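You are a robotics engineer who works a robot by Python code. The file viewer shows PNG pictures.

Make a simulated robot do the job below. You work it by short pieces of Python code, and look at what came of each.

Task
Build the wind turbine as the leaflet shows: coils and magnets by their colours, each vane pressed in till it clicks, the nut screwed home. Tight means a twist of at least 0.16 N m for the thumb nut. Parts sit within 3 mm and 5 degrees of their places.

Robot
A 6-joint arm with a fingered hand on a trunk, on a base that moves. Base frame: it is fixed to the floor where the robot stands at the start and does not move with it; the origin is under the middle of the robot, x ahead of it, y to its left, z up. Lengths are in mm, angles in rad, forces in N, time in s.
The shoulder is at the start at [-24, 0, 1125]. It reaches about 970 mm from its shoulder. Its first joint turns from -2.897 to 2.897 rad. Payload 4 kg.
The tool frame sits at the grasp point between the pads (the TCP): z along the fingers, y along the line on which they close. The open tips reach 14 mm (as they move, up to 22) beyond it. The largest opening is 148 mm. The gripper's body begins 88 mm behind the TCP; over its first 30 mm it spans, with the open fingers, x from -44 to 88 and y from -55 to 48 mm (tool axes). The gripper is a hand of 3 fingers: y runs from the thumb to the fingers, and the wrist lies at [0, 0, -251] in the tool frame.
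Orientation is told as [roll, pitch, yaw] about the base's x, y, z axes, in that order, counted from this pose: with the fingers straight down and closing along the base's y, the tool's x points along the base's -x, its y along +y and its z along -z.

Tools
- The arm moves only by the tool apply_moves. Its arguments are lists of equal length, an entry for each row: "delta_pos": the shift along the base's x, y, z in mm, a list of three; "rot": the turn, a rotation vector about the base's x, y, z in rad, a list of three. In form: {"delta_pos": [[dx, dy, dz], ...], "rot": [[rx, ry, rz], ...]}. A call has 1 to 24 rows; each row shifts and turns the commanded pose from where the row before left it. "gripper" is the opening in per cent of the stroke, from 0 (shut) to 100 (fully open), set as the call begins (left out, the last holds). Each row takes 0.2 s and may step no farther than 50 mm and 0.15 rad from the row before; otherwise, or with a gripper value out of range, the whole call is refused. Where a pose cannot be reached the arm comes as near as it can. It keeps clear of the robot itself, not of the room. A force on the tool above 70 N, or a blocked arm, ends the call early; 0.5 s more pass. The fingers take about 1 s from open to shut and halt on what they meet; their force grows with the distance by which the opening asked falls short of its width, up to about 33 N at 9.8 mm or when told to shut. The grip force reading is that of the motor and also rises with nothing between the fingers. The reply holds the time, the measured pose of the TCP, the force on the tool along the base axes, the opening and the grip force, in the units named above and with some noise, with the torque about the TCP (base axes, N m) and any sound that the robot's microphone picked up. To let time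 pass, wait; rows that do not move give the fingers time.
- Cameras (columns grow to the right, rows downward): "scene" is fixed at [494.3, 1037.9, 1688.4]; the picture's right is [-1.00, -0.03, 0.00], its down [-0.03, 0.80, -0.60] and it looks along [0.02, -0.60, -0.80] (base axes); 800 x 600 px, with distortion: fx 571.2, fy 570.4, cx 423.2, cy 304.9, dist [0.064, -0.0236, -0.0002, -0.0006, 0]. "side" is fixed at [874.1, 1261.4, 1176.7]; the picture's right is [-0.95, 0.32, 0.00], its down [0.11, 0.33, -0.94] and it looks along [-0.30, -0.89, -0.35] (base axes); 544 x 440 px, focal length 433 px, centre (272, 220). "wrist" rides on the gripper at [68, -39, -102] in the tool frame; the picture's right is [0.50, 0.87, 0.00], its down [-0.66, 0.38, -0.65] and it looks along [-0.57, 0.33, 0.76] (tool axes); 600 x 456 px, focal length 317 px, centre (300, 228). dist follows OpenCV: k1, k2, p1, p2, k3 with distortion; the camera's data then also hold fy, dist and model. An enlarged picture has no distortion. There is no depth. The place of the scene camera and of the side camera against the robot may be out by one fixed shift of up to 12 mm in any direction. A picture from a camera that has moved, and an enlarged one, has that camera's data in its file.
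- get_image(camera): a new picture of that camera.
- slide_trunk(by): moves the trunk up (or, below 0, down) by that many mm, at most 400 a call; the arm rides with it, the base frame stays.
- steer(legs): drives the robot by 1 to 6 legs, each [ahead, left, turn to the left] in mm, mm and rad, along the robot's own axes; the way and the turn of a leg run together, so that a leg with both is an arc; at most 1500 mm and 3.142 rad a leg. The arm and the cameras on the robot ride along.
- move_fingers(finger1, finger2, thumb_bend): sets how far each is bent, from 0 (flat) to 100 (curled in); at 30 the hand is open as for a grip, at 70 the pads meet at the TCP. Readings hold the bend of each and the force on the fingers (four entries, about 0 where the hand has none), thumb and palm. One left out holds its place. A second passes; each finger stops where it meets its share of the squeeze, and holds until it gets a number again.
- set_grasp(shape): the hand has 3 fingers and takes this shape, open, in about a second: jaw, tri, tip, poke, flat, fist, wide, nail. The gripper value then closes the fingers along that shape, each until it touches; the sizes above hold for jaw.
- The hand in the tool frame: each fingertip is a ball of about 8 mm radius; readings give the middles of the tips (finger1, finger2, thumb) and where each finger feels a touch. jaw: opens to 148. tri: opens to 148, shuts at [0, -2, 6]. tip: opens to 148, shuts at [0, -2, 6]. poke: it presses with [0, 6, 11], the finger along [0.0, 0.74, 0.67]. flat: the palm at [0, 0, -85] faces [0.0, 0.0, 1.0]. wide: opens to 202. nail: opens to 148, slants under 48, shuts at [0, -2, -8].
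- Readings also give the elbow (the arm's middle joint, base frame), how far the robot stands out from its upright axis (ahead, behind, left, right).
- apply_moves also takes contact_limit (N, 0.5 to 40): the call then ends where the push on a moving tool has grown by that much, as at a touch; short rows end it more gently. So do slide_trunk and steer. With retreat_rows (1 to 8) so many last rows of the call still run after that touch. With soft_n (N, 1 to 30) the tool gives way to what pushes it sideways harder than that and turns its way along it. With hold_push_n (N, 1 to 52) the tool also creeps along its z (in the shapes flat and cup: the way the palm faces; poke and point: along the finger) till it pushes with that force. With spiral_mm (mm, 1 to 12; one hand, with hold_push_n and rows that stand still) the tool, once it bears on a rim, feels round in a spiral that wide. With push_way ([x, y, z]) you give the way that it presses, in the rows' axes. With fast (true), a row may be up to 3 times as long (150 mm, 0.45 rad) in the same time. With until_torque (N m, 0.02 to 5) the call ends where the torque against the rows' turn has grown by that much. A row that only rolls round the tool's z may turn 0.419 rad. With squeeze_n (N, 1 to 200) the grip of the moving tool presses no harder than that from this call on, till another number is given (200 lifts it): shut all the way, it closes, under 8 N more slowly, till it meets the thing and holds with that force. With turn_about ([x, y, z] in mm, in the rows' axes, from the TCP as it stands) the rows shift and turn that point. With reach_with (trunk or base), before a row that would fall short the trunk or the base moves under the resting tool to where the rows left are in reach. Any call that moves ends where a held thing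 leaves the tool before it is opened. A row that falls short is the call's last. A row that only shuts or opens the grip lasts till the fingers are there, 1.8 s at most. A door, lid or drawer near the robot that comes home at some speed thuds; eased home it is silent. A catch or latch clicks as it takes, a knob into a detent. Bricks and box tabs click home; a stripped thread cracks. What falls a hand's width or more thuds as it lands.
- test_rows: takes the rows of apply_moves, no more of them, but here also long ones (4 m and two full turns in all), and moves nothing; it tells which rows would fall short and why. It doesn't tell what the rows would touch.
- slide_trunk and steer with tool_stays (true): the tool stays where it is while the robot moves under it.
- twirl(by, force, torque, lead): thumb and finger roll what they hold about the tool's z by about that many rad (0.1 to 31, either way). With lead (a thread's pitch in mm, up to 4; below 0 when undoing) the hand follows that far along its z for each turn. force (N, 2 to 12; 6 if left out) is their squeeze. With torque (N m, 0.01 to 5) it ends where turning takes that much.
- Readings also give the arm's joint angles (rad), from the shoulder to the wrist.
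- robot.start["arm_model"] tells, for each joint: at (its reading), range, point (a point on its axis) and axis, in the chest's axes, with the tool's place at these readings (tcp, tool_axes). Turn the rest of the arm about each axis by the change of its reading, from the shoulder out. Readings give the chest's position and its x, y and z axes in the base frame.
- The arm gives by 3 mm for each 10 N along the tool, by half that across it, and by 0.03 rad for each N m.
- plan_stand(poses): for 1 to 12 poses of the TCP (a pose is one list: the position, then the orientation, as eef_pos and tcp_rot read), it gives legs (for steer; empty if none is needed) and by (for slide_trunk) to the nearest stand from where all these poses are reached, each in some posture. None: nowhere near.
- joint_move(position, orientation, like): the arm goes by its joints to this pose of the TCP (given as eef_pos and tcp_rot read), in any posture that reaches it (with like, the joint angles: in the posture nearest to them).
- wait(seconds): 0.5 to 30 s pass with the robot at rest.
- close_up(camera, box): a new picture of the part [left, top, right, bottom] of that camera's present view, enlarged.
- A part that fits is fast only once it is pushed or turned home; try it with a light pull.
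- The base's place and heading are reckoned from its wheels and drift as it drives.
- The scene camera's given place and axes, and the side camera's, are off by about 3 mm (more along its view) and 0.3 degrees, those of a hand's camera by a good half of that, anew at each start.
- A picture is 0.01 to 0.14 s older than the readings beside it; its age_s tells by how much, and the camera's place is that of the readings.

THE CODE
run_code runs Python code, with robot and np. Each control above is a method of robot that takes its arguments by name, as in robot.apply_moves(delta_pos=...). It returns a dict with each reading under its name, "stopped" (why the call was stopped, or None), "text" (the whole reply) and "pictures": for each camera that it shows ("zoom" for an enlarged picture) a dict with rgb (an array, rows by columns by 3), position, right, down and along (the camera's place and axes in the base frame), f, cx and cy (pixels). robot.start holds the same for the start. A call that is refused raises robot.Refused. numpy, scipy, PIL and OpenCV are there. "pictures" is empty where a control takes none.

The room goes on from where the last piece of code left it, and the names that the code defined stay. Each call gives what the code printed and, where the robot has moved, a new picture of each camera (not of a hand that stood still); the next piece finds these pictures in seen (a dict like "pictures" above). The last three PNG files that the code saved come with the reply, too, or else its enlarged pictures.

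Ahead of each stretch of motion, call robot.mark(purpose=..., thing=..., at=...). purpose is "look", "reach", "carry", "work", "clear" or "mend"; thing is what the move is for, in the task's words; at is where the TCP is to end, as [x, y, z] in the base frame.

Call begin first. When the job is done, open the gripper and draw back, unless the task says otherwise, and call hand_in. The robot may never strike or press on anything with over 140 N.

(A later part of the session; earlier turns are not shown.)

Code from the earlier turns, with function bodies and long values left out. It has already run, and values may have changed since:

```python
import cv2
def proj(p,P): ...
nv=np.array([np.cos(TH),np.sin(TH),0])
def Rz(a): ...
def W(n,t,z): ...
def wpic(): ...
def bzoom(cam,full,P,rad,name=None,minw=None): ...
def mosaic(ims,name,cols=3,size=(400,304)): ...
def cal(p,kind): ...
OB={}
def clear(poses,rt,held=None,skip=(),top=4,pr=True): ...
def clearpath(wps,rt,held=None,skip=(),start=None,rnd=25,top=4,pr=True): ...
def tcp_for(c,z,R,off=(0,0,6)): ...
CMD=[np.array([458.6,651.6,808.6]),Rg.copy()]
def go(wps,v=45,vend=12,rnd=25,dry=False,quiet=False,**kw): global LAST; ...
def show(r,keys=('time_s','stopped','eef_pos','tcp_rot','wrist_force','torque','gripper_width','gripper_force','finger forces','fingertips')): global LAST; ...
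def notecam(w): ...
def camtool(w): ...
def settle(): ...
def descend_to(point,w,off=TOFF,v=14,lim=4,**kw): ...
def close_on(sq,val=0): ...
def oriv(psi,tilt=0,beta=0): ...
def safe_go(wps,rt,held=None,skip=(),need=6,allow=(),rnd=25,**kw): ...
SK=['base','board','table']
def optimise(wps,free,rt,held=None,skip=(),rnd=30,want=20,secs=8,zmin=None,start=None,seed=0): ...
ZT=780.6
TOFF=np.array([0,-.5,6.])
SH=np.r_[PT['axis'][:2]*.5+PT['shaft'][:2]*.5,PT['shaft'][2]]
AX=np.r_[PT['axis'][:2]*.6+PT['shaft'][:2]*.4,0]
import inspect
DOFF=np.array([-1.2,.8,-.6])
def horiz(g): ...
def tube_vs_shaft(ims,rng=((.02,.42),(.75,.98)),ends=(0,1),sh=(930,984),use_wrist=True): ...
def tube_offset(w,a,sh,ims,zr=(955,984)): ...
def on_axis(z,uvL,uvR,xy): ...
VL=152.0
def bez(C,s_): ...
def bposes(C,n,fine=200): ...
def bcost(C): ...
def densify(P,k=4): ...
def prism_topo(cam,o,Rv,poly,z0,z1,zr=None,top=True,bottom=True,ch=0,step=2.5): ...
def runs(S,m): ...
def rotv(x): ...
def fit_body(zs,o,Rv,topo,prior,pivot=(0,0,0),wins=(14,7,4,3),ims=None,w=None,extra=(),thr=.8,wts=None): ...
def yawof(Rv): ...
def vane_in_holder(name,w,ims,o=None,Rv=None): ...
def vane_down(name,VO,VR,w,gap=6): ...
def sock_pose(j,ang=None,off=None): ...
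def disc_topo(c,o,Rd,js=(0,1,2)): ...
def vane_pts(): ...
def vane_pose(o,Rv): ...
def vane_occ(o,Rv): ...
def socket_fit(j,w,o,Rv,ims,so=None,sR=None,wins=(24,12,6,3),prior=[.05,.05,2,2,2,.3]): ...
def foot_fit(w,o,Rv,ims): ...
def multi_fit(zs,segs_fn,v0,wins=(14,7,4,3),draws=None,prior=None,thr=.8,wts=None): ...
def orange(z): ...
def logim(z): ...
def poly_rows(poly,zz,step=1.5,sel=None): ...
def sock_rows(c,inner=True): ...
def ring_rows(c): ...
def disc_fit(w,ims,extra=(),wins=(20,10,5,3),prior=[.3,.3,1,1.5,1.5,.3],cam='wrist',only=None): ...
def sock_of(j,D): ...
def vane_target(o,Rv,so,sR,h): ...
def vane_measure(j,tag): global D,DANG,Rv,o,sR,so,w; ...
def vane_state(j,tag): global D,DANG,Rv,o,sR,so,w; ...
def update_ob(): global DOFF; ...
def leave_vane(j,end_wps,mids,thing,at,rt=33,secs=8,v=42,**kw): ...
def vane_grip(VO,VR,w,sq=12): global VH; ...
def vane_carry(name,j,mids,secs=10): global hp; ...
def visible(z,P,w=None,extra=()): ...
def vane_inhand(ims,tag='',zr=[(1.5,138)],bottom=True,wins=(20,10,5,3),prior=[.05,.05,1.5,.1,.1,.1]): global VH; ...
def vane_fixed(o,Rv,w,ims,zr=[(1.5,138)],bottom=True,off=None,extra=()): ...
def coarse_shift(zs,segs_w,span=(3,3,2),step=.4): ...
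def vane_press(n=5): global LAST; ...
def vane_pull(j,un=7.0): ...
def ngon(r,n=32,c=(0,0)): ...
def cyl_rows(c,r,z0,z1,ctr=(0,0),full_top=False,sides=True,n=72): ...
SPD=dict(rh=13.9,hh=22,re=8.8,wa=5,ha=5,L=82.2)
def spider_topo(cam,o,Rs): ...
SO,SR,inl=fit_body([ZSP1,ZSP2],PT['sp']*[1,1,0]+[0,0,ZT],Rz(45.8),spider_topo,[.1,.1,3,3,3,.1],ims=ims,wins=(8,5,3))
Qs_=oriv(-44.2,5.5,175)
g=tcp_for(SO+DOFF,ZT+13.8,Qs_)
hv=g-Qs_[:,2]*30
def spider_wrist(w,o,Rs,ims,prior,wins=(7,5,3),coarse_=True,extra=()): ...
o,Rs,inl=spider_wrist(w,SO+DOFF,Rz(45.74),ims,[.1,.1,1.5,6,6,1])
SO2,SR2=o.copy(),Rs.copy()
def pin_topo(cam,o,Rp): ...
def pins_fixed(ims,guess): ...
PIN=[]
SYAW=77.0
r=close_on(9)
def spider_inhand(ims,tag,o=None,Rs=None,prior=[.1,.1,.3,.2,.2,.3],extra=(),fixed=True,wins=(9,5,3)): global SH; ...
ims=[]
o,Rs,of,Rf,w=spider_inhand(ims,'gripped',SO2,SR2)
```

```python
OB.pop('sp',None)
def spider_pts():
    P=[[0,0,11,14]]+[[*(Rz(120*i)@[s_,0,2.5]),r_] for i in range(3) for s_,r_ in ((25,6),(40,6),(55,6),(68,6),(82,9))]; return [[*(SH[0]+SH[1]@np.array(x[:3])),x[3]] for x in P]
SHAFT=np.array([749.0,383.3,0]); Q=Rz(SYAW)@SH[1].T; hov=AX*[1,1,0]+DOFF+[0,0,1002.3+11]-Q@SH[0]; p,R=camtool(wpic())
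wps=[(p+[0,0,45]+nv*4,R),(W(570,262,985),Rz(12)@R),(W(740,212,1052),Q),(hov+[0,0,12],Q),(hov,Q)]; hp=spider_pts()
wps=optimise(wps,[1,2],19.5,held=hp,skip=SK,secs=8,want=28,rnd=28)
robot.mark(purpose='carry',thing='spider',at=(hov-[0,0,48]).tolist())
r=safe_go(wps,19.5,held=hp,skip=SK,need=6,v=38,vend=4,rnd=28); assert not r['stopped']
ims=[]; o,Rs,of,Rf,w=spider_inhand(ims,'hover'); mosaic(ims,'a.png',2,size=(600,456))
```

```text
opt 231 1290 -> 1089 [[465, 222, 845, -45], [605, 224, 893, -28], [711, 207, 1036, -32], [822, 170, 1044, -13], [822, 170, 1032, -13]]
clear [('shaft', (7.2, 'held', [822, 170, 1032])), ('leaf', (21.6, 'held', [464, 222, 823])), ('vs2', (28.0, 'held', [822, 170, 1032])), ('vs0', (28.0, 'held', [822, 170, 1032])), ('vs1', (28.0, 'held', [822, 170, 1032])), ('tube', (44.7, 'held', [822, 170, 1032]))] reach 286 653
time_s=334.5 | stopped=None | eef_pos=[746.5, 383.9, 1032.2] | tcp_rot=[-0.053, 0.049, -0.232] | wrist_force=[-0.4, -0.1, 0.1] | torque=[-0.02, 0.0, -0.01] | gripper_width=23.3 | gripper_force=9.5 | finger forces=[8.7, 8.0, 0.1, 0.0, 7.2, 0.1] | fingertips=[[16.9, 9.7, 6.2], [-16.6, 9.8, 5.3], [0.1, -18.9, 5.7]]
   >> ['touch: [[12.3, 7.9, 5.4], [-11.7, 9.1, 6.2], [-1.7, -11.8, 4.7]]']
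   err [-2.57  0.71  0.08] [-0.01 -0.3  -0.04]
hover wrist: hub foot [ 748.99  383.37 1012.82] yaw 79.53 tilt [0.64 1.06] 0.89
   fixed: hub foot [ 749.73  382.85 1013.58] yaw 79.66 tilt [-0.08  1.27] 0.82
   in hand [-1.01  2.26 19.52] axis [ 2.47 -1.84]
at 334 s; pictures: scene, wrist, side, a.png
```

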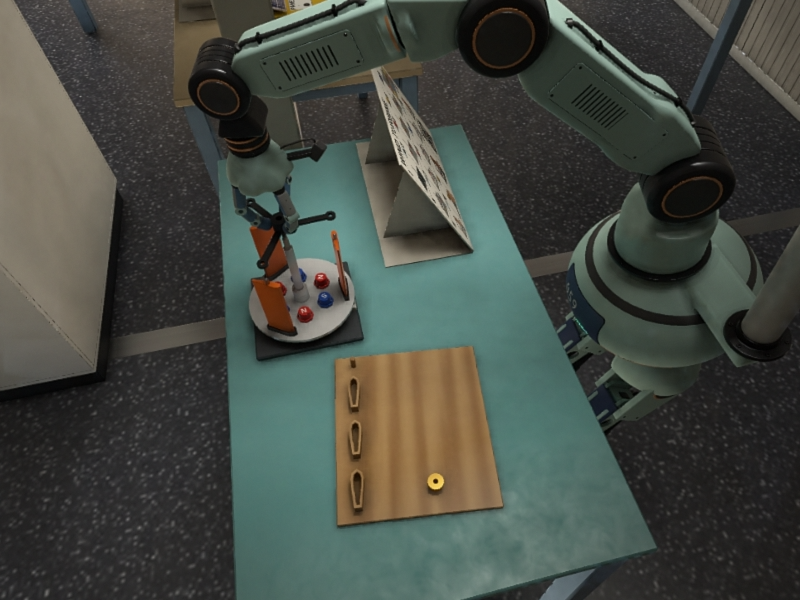

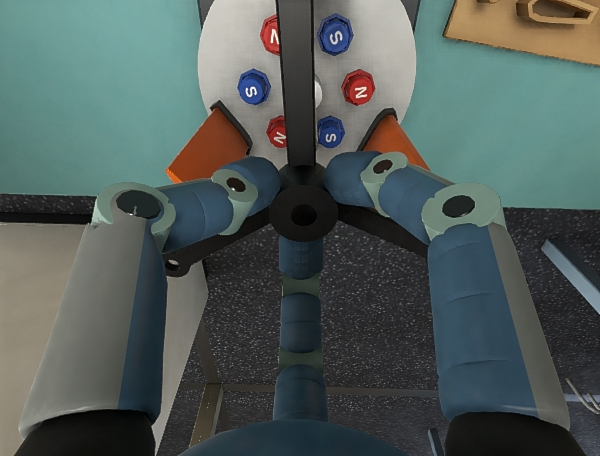

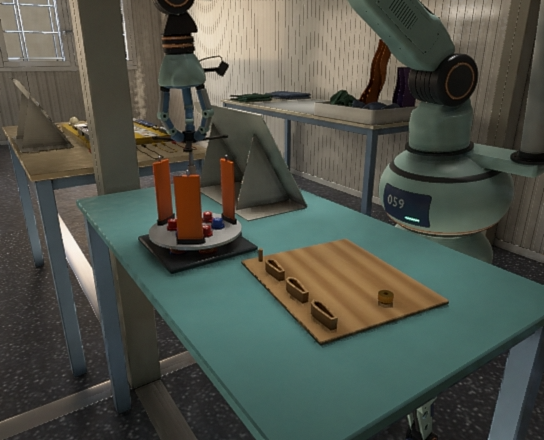

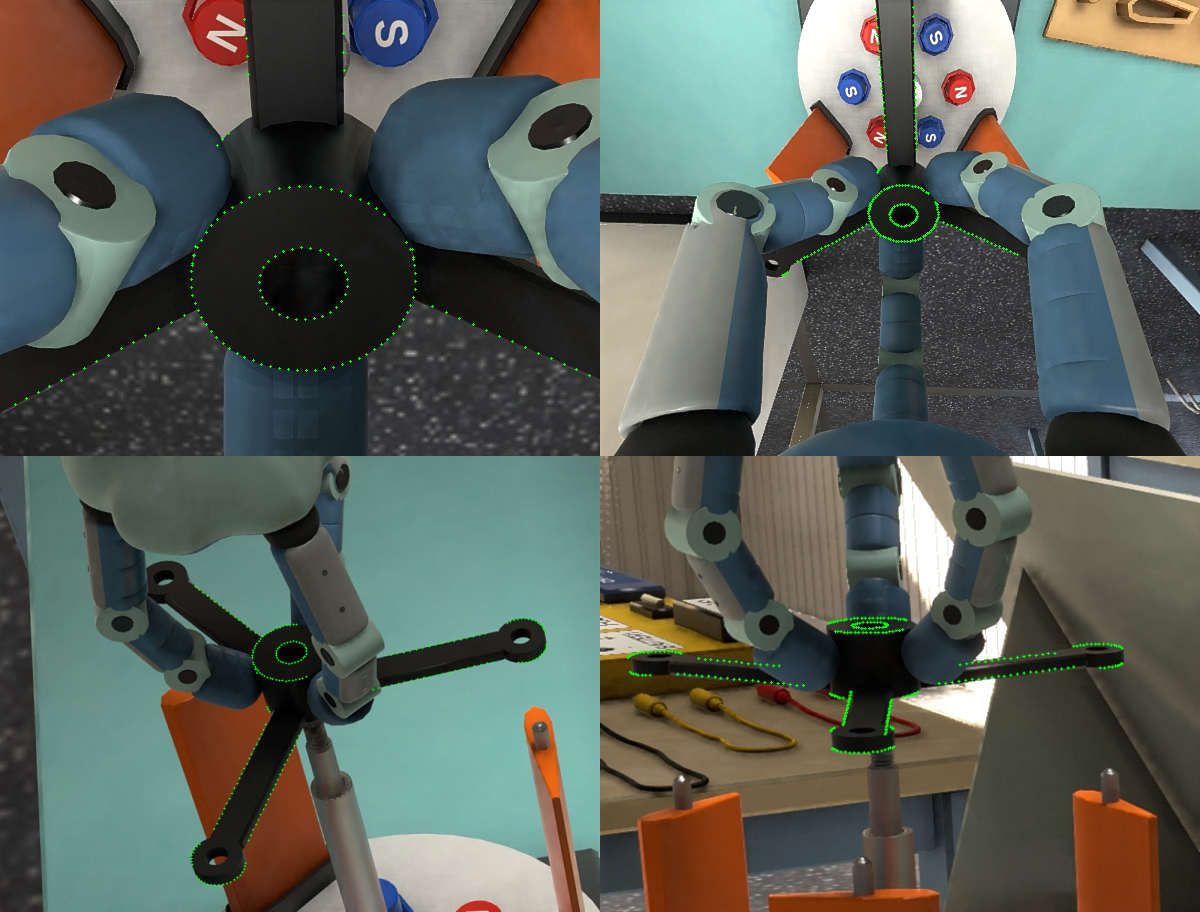

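```python
def spider_target(of,Rf,zf,xy=SHAFT,yaw=None):
    p,R=camtool(w); dR=Rz(SYAW if yaw is None else yaw)@Rf.T; lever=p-o; return CMD[0]+(np.r_[xy[:2],zf]-of)+dR@lever-lever,dR@CMD[1]
q1_,Q=spider_target(of,Rf,1005); q2_,_=spider_target(of,Rf,990.5)
r=go([(q1_,Q),(q2_,Q)],v=5,vend=3,rnd=0,contact_limit=2.5)
ims=[]; o,Rs,of,Rf,w=spider_inhand(ims,'on thread'); mosaic(ims,'a.png',2,size=(600,456))
```

```text
time_s=336.2 | stopped=None | eef_pos=[745.8, 384.4, 1008.1] | tcp_rot=[-0.032, 0.053, -0.276] | wrist_force=[-0.8, 0.3, -0.8] | torque=[0.01, 0.02, 0.02] | gripper_width=23.1 | gripper_force=6.1 | finger forces=[7.2, 6.6, 0.1, 0.1, 4.8, 0.0] | fingertips=[[16.5, 11.7, 5.4], [-18.0, 11.3, 7.0], [0.1, -18.9, 5.7]]
   >> ['touch: [[12.5, 9.0, 6.1], [-13.4, 9.3, 6.7], [-1.0, -11.9, 5.2]]']
   err [-2.5   1.18 -0.92] [-0.08 -0.42  0.03]
on thread wrist: hub foot [747.56 384.22 989.71] yaw 75.56 tilt [0.5  0.48] 0.8
   fixed: hub foot [749.27 384.06 989.27] yaw 75.81 tilt [0.02 0.41] 0.81
   in hand [-1.39  2.23 19.85] axis [ 2.7  -1.24]
at 336 s; pictures: scene, wrist, side, a.png
```

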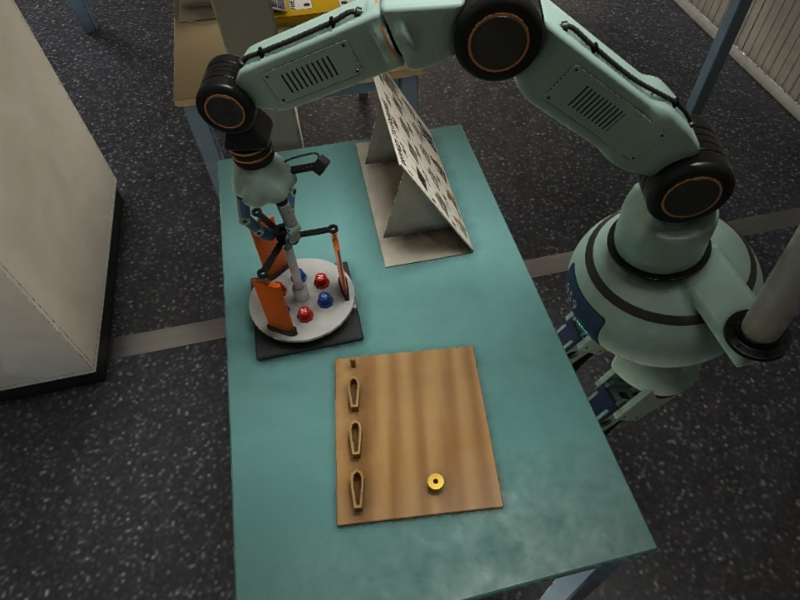

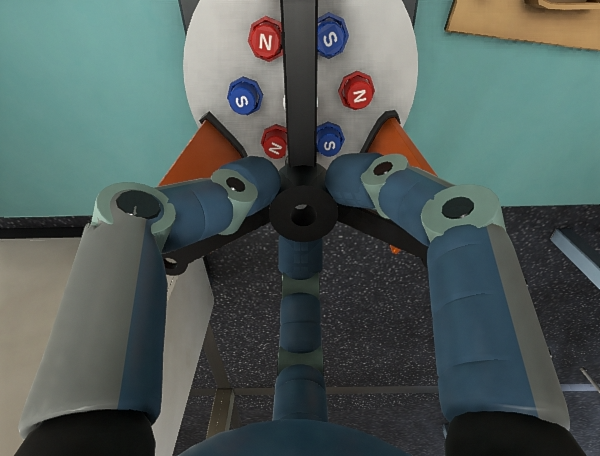

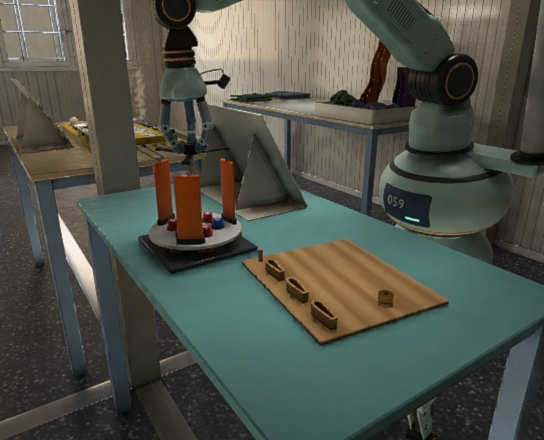

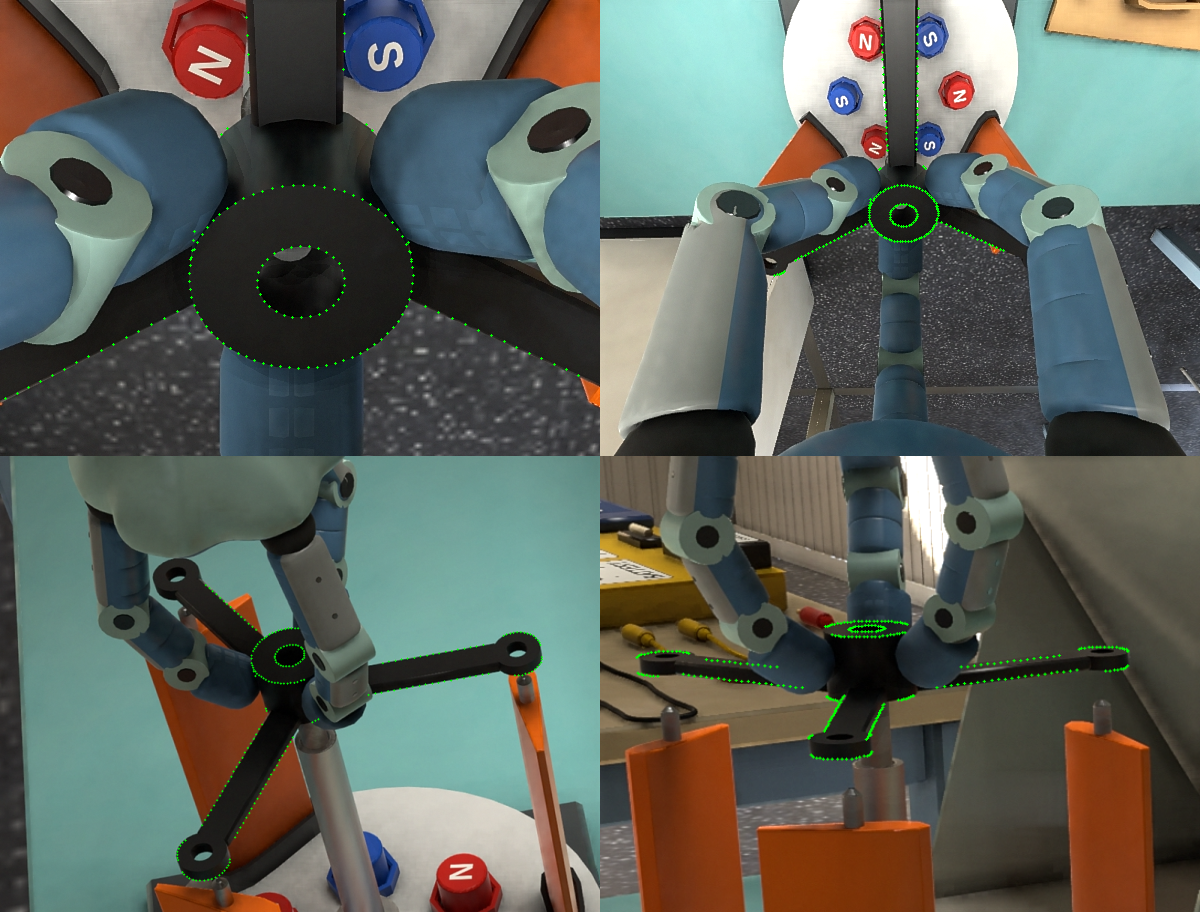

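```python
q1_,Q=spider_target(of,Rf,989); q2_,_=spider_target(of,Rf,980)
r=go([(q1_,Q),(q2_,Q)],v=4,vend=3,rnd=0,contact_limit=2.5)
ims=[]; o,Rs,of,Rf,w=spider_inhand(ims,'over pins'); mosaic(ims,'a.png',2,size=(600,456))
def eyes_vs_pins(of,Rf):
    for i in range(3):
        E=of+Rf@(Rz(120*i)@[82.2,0,0]); k_=np.argmin([np.linalg.norm(E-P_) for P_ in PIN]); print('  eye',i,'- pin',k_,E-PIN[k_])
eyes_vs_pins(of,Rf)
```

```text
time_s=337.6 | stopped=None | eef_pos=[747.4, 382.4, 998.5] | tcp_rot=[-0.025, 0.056, -0.261] | wrist_force=[0.0, 0.4, 0.3] | torque=[0.01, -0.05, 0.0] | gripper_width=23.3 | gripper_force=6.3 | finger forces=[7.0, 6.4, 0.1, 0.0, 4.6, 0.0] | fingertips=[[17.1, 10.2, 6.0], [-16.9, 10.6, 6.2], [-0.7, -18.6, 6.2]]
   >> ['touch: [[11.9, 7.5, 6.3], [-12.2, 8.9, 5.9], [-0.6, -11.8, 4.4]]']
   err [-0.65  0.11 -1.24] [-0.06 -0.34 -0.32]
over pins wrist: hub foot [749.55 383.55 977.99] yaw 78.33 tilt [ 0.56 -0.58] 0.84
   fixed: hub foot [749.8  383.09 979.11] yaw 78.51 tilt [ 0.07 -0.57] 0.72
   in hand [-0.99  2.22 19.61] axis [ 2.53 -1.78]
  eye 0 - pin 0 [-1.17  0.45  2.67]
  eye 1 - pin 1 [ 1.73 -2.49  1.65]
  eye 2 - pin 2 [3.51 0.05 0.9 ]
at 338 s; pictures: scene, wrist, side, a.png
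```

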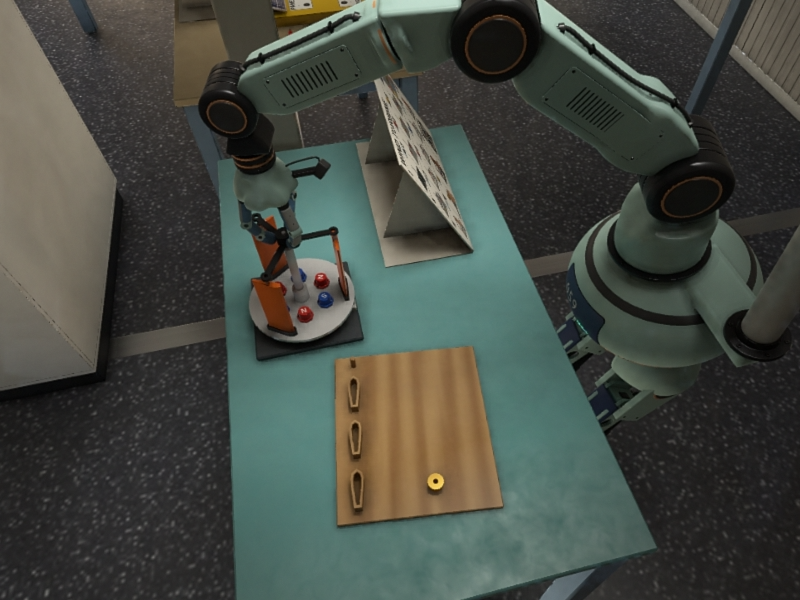

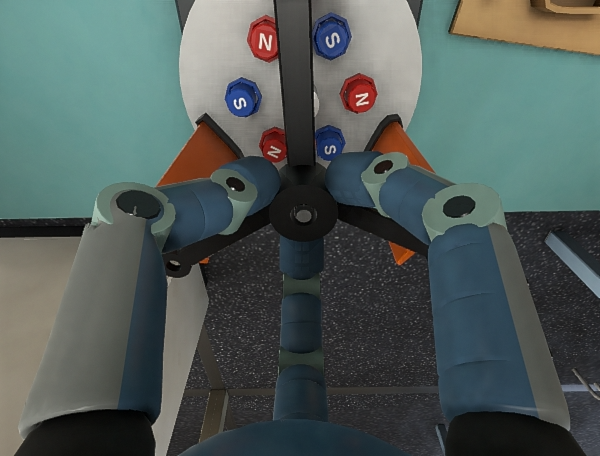

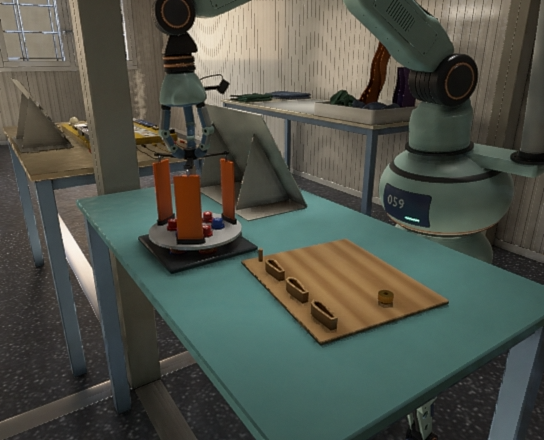

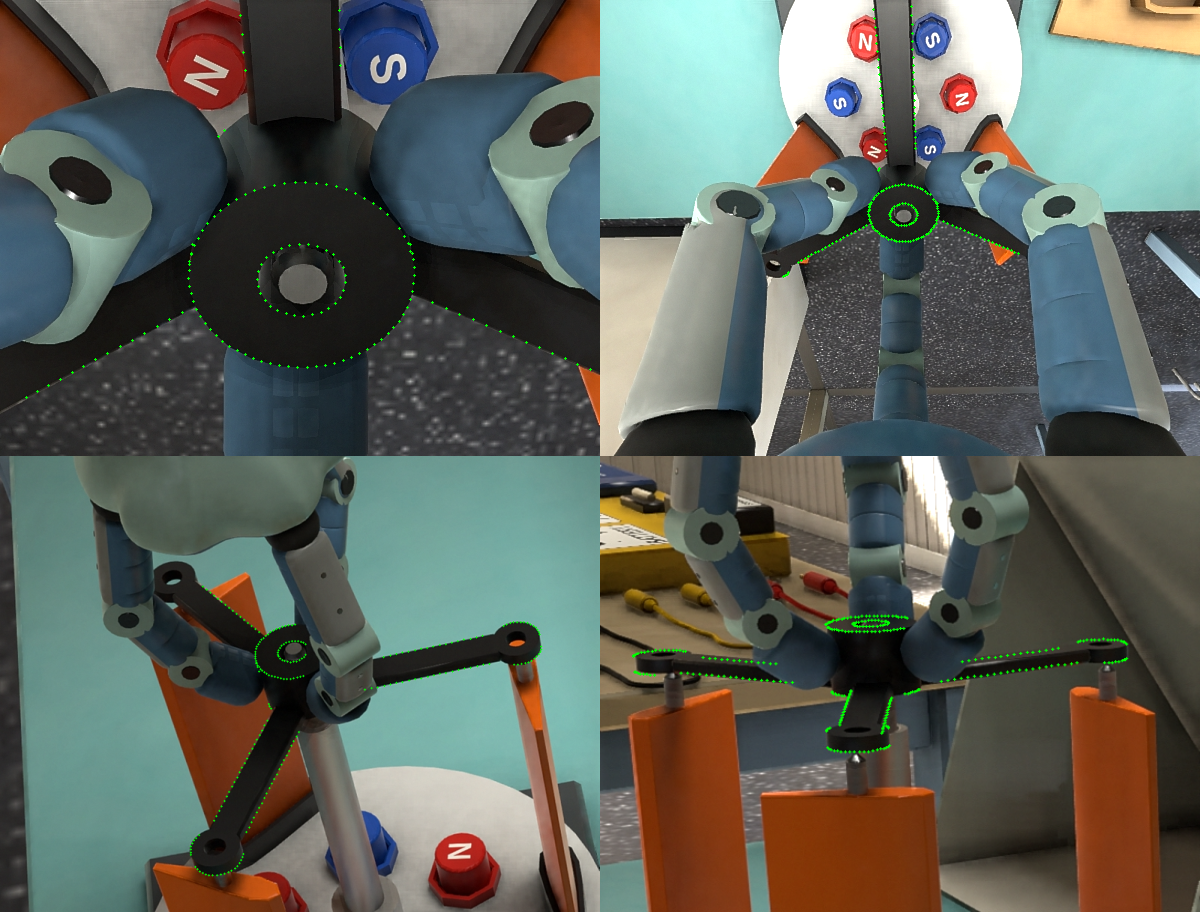

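```python
q1_,Q=spider_target(of,Rf,978.9,xy=np.array([749.0,383.4]))
r=go([(q1_,Q)],v=4,vend=3,rnd=0)
ims=[]; o,Rs,of,Rf,w=spider_inhand(ims,'over pins'); mosaic(ims[2:],'a.png',2,size=(600,456)); eyes_vs_pins(of,Rf)
```

```text
time_s=338.5 | stopped=None | eef_pos=[747.0, 382.3, 999.3] | tcp_rot=[-0.03, 0.052, -0.283] | wrist_force=[1.0, -0.1, 0.4] | torque=[-0.01, -0.01, 0.01] | gripper_width=23.3 | gripper_force=5.8 | finger forces=[6.6, 7.0, 0.0, 0.0, 4.5, 0.0] | fingertips=[[17.1, 10.2, 6.0], [-16.9, 10.6, 6.2], [-0.7, -18.6, 6.2]]
   >> ['touch: [[11.3, 8.0, 5.7], [-12.0, 8.7, 5.7], [-0.9, -11.4, 5.3]]']
   err [-0.18 -0.5  -0.24] [ 0.16 -0.41 -0.05]
over pins wrist: hub foot [746.27 382.94 979.02] yaw 77.57 tilt [0.03 0.2 ] 0.85
   fixed: hub foot [748.9  383.2  979.65] yaw 77.75 tilt [-0.34  0.07] 0.77
   in hand [-1.39  2.12 19.74] axis [ 3.03 -1.71]
  eye 0 - pin 0 [-1.01  0.33  2.45]
  eye 1 - pin 1 [ 0.5  -1.34  1.91]
  eye 2 - pin 2 [ 1.89 -0.67  2.48]
at 338 s; pictures: scene, wrist, side, a.png
```

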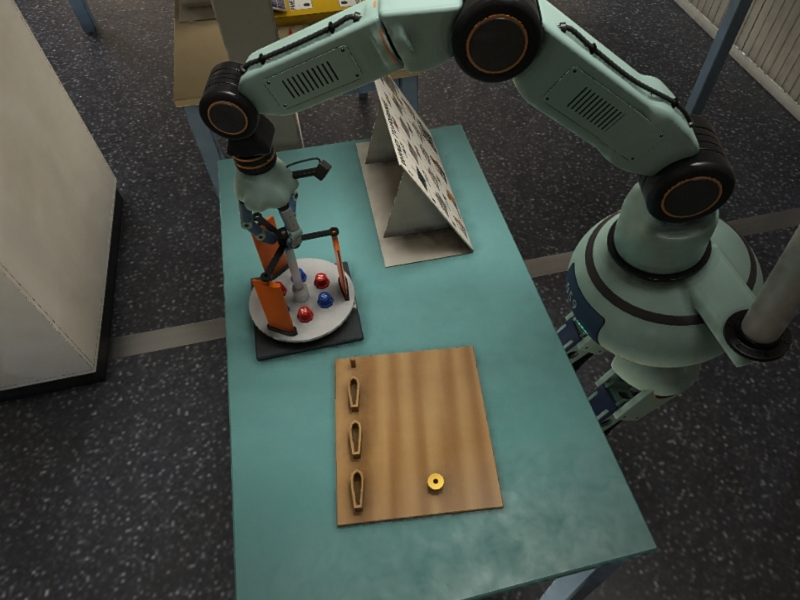

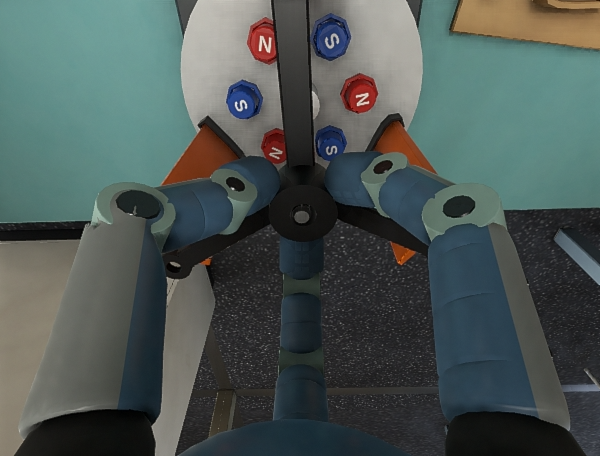

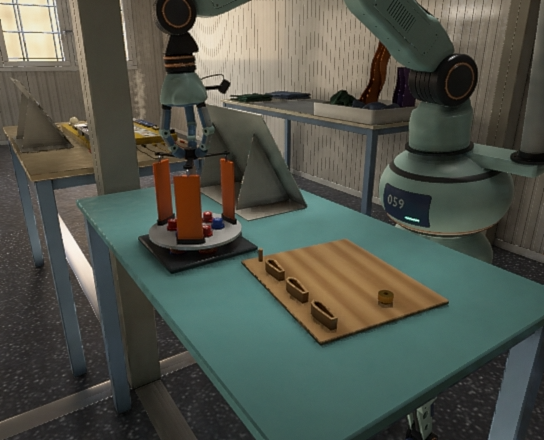

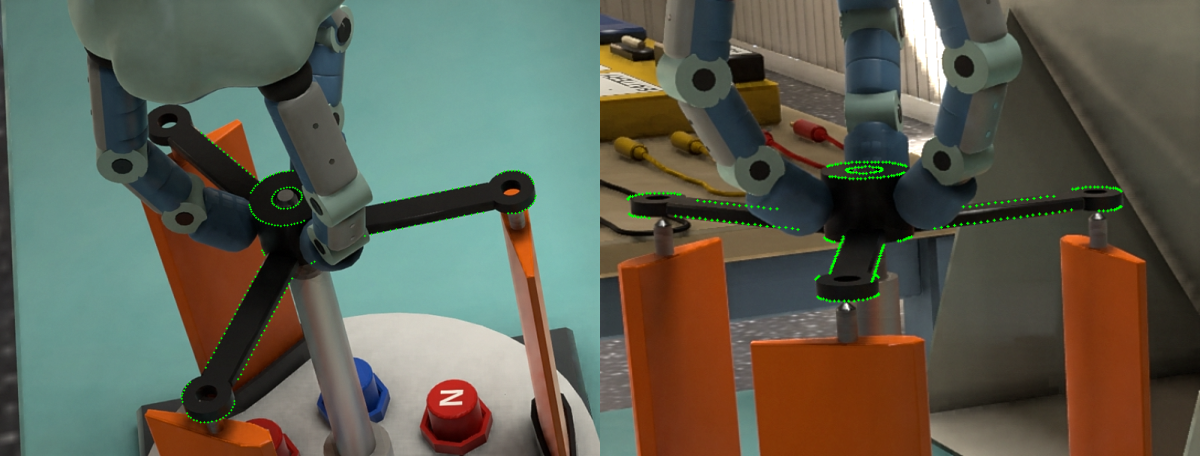

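```python
Q=Rz(-.6)@CMD[1]; q=CMD[0].copy()
r=go([(q-[0,0,1],Q),(q-[0,0,15.5],Q)],v=3,vend=3,rnd=0,contact_limit=3.5)
ims=[]; o,Rs,of,Rf,w=spider_inhand(ims,'down'); mosaic(ims[2:],'a.png',2,size=(600,456)); eyes_vs_pins(of,Rf)
```

```text
time_s=340.1 | stopped=None | eef_pos=[746.3, 383.6, 984.8] | tcp_rot=[-0.03, 0.053, -0.292] | wrist_force=[1.0, 0.1, 1.2] | torque=[-0.01, 0.01, 0.0] | gripper_width=24.1 | gripper_force=6.5 | finger forces=[6.8, 6.8, 0.0, 0.1, 4.1, 0.1] | fingertips=[[17.1, 10.2, 6.0], [-17.9, 9.4, 5.6], [-0.2, -19.2, 4.8]]
   >> ['touch: [[11.2, 7.3, 6.0], [-11.9, 8.6, 5.6], [-1.1, -12.8, 4.5]]']
   err [-0.88  0.8   0.76] [ 0.17 -0.36  0.03]
down wrist: hub foot [747.58 384.13 965.15] yaw 76.39 tilt [ 0.29 -0.04] 0.79
   fixed: hub foot [749.04 383.16 965.16] yaw 76.78 tilt [-0.51 -0.02] 0.77
   in hand [-1.5   1.65 19.47] axis [ 2.72 -1.76]
  eye 0 - pin 0 [  0.49  -0.02 -11.85]
  eye 1 - pin 1 [  0.23  -0.04 -12.85]
  eye 2 - pin 2 [  1.08  -1.75 -11.93]
at 340 s; pictures: scene, wrist, side, a.png
```

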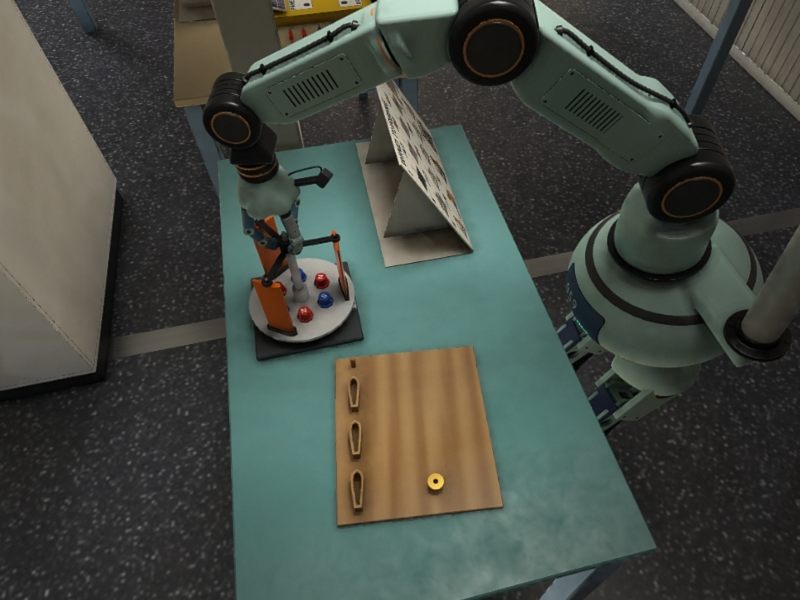

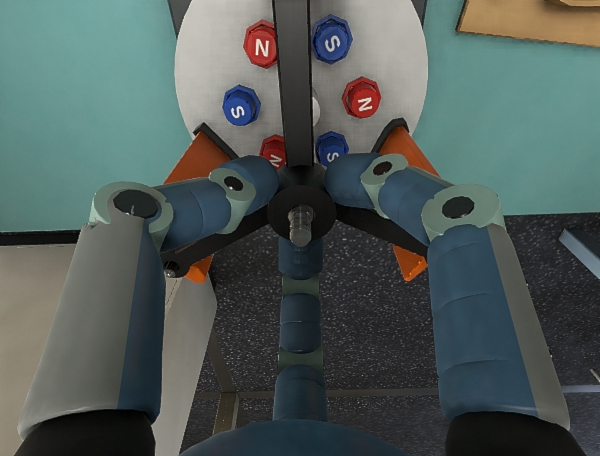

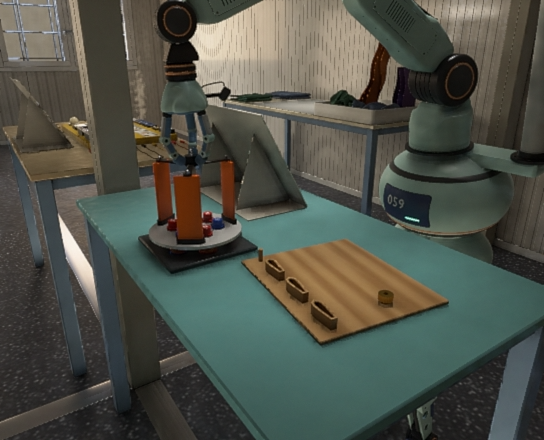

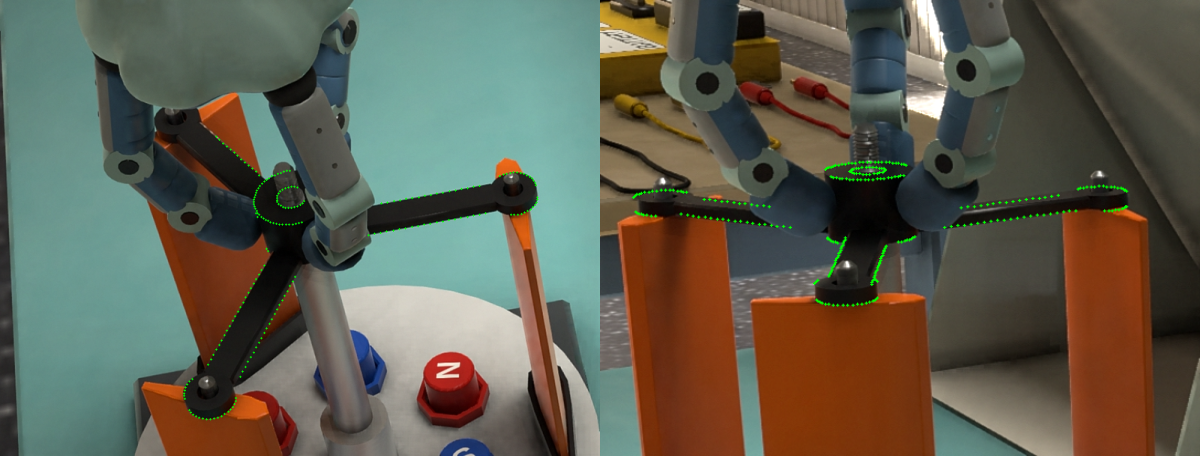

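```python
from PIL import Image
sc=robot.get_image(camera='scene')['pictures']['scene']; sd=robot.get_image(camera='side')['pictures']['side']
P=np.array([483.6,725.0,797.])
z1=bzoom('scene',sc,P,20); z2=bzoom('side',sd,P,20)
Image.fromarray(z1['rgb']).save('n1.png'); Image.fromarray(z2['rgb']).save('n2.png'); Image.fromarray(sc['rgb']).save('sc.png')
```

```text
at 340 s; pictures: n1.png, n2.png, sc.png
```

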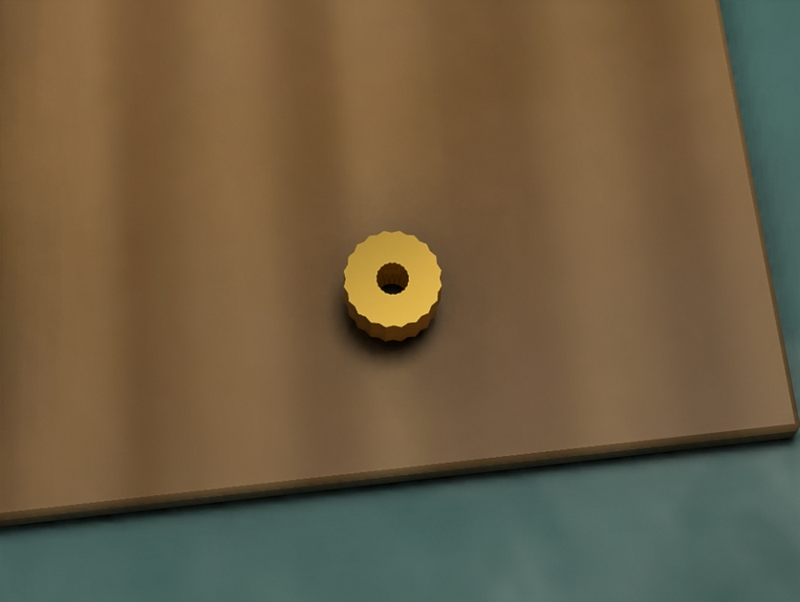

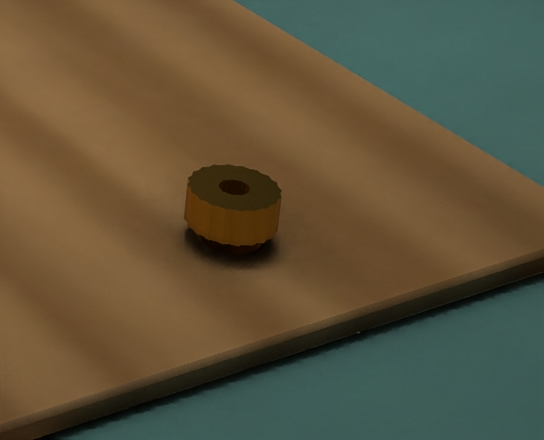

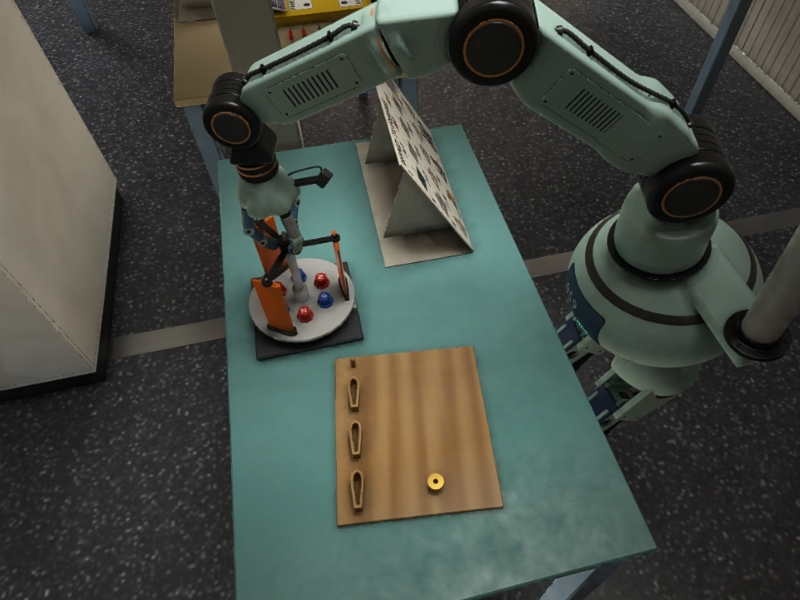

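```python
zs=[cal(z1,'scene'),cal(z2,'side')]
def nut_fn(x,i):
    c=zs[i]['position']; o=np.array([x[0],x[1],x[2]]); cc=c-o
    S=cyl_rows(cc,x[3],-x[4],0,full_top=True,sides=False)
    a=np.linspace(0,2*np.pi,30,endpoint=False); S.append(np.c_[x[5]*np.cos(a),x[5]*np.sin(a),0*a])
    return [s+o for s in S]
v0=np.array([483.6,725,804.4,12.4,11,4.2])
segs0=[nut_fn(v0,i) for i in range(2)]
def nut_fn2(x,i):
    out=[]
    for k,s in enumerate(segs0[i]):
        q=s-v0[:3]; rr=np.hypot(q[:,0],q[:,1]); r=x[3] if rr[0]>8 else x[5]
        out.append(np.c_[q[:,:2]/rr[:,None]*r,q[:,2]*x[4]/v0[4]]+x[:3])
    return out
ims=[]
v,inl=multi_fit(zs,nut_fn2,v0,draws=ims); print(v,inl)
Image.fromarray(ims[0][200:380,300:490]).resize((760,720)).save('n1.png'); Image.fromarray(ims[1][130:280,150:320]).resize((850,750)).save('n2.png')
```

```text
[483.55 725.12 804.34  12.63  11.02   4.2 ] 0.97
at 340 s; pictures: n1.png, n2.png
```

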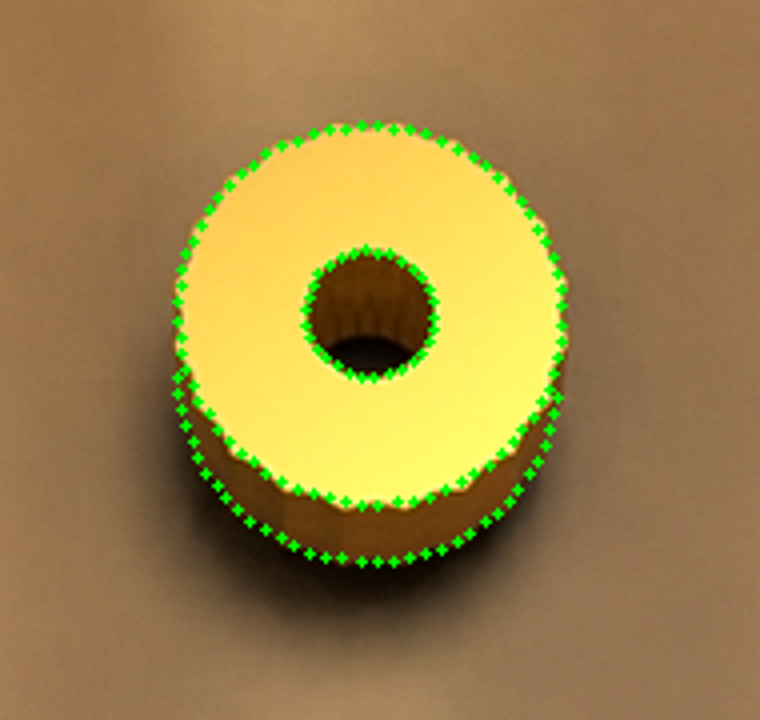

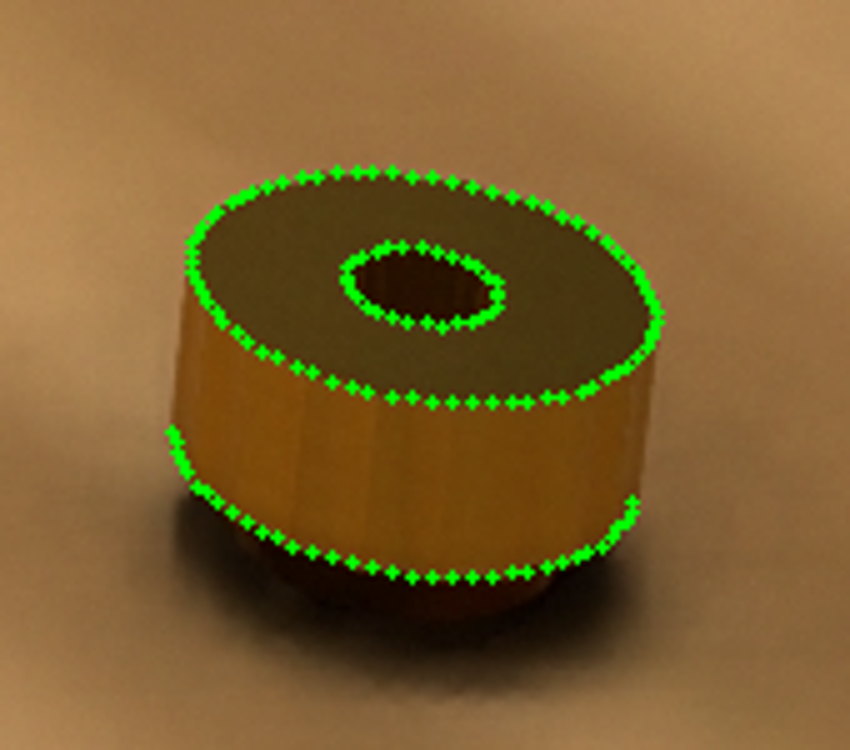

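```python
NUT=v[:3].copy()
def sd_caps(A,B,r):
    A=np.array(A,float);B=np.array(B,float)
    def f(P):
        P=np.atleast_2d(P); t=np.clip((P-A)@(B-A)/((B-A)@(B-A)),0,1); return np.linalg.norm(P-(A+t[:,None]*(B-A)),axis=1)-r
    return f
SX=np.array(SHAFT[:2],float)
for k,az in enumerate((76.8,196.8,316.8)):
    e=np.array([np.cos(np.radians(az)),np.sin(np.radians(az))])
    OB[f'sarm{k}']=sd_caps([*SX,967.5],[*(SX+82*e),967.5],6); OB[f'spin{k}']=sd_caps([*(SX+82*e),968],[*(SX+82*e),972],9)
p,R=camtool(wpic())
for rt in (25,35,45,60,75,82): clear([(p,R)],rt,skip=['shaft','tube'],top=3)
```

```text
clear [('sarm2', (6.8, 'f2', [822, 172, 985])), ('sarm0', (7.6, 'f2', [822, 172, 985])), ('sarm1', (9.0, 'th', [822, 172, 985]))] reach 641 641
clear [('sarm2', (14.3, 'f2', [822, 172, 985])), ('sarm0', (15.7, 'f2', [822, 172, 985])), ('sarm1', (16.6, 'th', [822, 172, 985]))] reach 641 641
clear [('sarm2', (22.2, 'f2', [822, 172, 985])), ('sarm0', (24.2, 'f2', [822, 172, 985])), ('sarm1', (24.5, 'th', [822, 172, 985]))] reach 641 641
clear [('sarm2', (34.2, 'f2', [822, 172, 985])), ('sarm1', (36.7, 'th', [822, 172, 985])), ('sarm0', (37.2, 'f2', [822, 172, 985]))] reach 641 641
clear [('vs1', (44.5, 'th', [822, 172, 985])), ('sarm2', (46.5, 'f2', [822, 172, 985])), ('vs2', (46.9, 'f2', [822, 172, 985]))] reach 641 641
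clear [('vs1', (46.8, 'th', [822, 172, 985])), ('vs2', (48.7, 'f2', [822, 172, 985])), ('vs0', (49.6, 'f2', [822, 172, 985]))] reach 641 641
at 340 s; pictures: none, as the robot has not moved
```

```python
robot.mark(purpose='clear',thing='spider',at=(CMD[0]+[0,0,45]).tolist())
r=show(robot.set_grasp(shape='tip'),keys=('time_s','stopped','eef_pos','wrist_force','gripper_width','finger forces','fingertips','shape','bend'))
sc=robot.get_image(camera='scene')['pictures']['scene']; sd=robot.get_image(camera='side')['pictures']['side']
P=np.r_[SX,975]
Image.fromarray(bzoom('scene',sc,P,95)['rgb']).save('n1.png'); Image.fromarray(bzoom('side',sd,P,95)['rgb']).save('n2.png')
```

```text
time_s=341.0 | stopped=None | eef_pos=[746.3, 383.7, 984.5] | wrist_force=[-0.9, -0.2, 0.4] | gripper_width=140.8 | finger forces=[0.0, 0.0, 0.0, 0.1, 0.0, 0.1] | fingertips=[[68.9, 39.0, 7.1], [-68.3, 39.4, 6.7], [0.3, -80.5, 6.3]] | shape=tip | bend=[31.0, 32.0, 32.0]
at 341 s; pictures: scene, wrist, side, n1.png, n2.png
```

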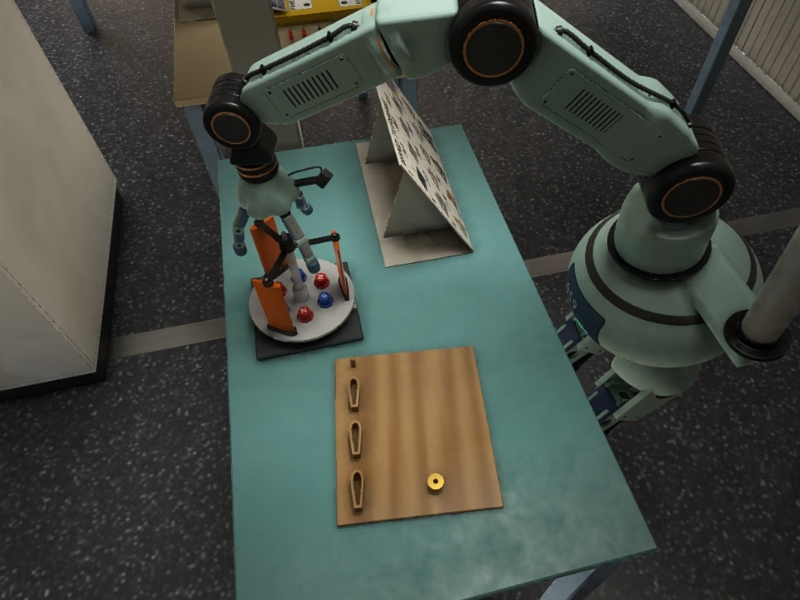

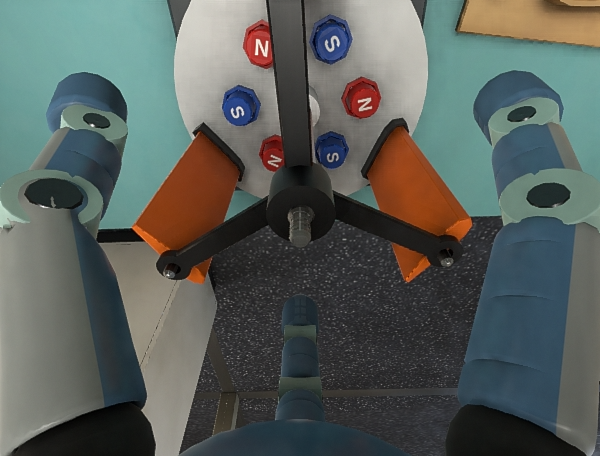

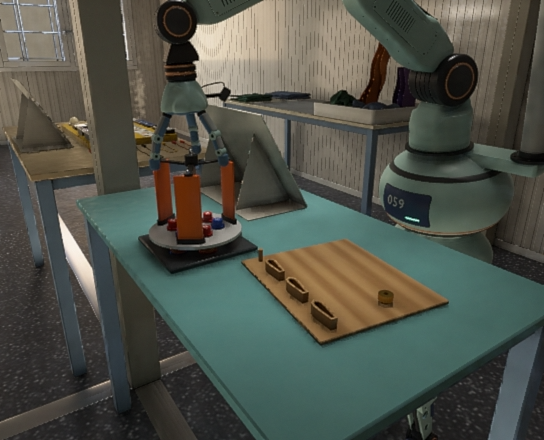

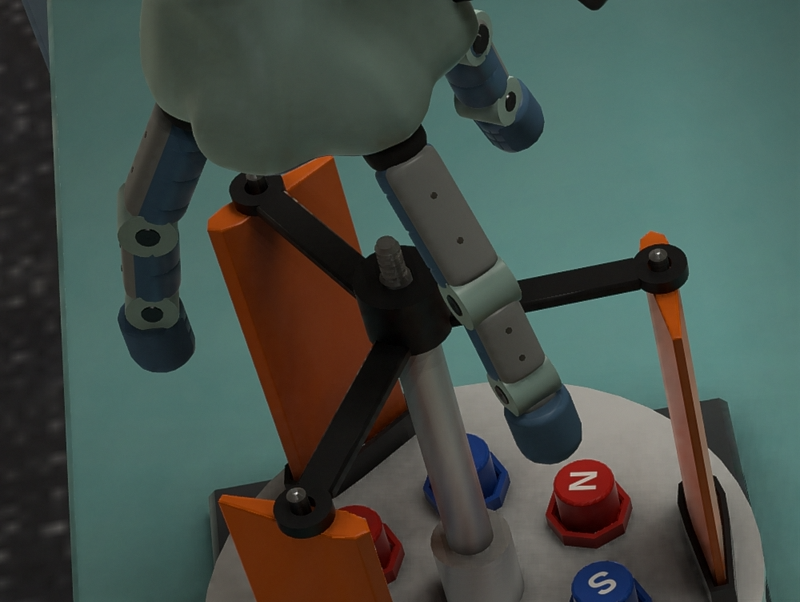

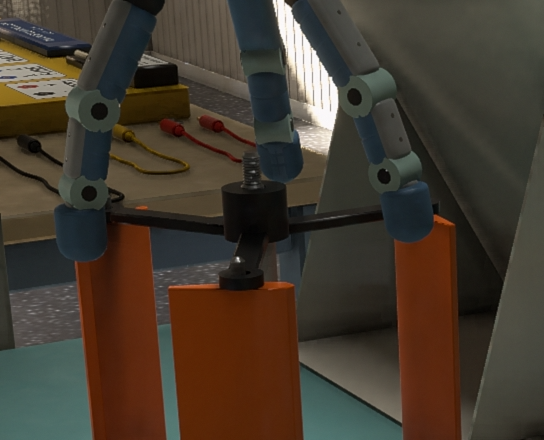

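```python
p,R=camtool(wpic()); Qn=oriv(-15)
pre=tcp_for(NUT,NUT[2]+22,Qn)
d=(NUT[:2]-p[:2]); L=np.linalg.norm(d); d/=L
wps=[(np.r_[p[:2],1048],R),(np.r_[p[:2]+d*120,1040],oriv(-16)),(np.r_[pre[:2]-d*25,pre[2]+55],Qn),(pre,Qn)]
for rt in (30,55): clearpath(wps,rt,skip=['tube'],start=(p,R),rnd=32,top=5)
clearpath(wps[:2],82,skip=['tube'],start=(p,R),rnd=32,top=5)
e=p-CMD[0]; go([(q-e,Q) for q,Q in wps],rnd=32,dry=True); print(pre,e)
```

```text
clear [('sarm2', (10.5, 'f2', [822, 172, 984])), ('sarm0', (11.4, 'f2', [822, 172, 984])), ('sarm1', (12.4, 'th', [822, 172, 984])), ('shaft', (14.0, 'f2', [822, 172, 984])), ('nut', (19.1, 'th', [658, 571, 832]))] reach 506 650
clear [('board', (29.3, 'f1', [658, 571, 832])), ('sarm2', (30.3, 'f2', [822, 172, 984])), ('sarm1', (32.3, 'th', [822, 172, 984])), ('sarm0', (32.7, 'f2', [822, 172, 984])), ('table', (37.2, 'f1', [658, 571, 832]))] reach 506 650
clear [('spin0', (46.1, 'f2', [789, 251, 1042])), ('vs1', (46.5, 'th', [822, 172, 984])), ('vs0', (48.7, 'f2', [789, 251, 1042])), ('spin1', (48.7, 'th', [792, 246, 1043])), ('vs2', (48.8, 'f2', [822, 172, 984]))] reach 580 650
16 rows: every row is in reach
[483.55 725.12 832.34] [-0.38  0.68  0.26]
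at 341 s; pictures: scene, wrist, side
```

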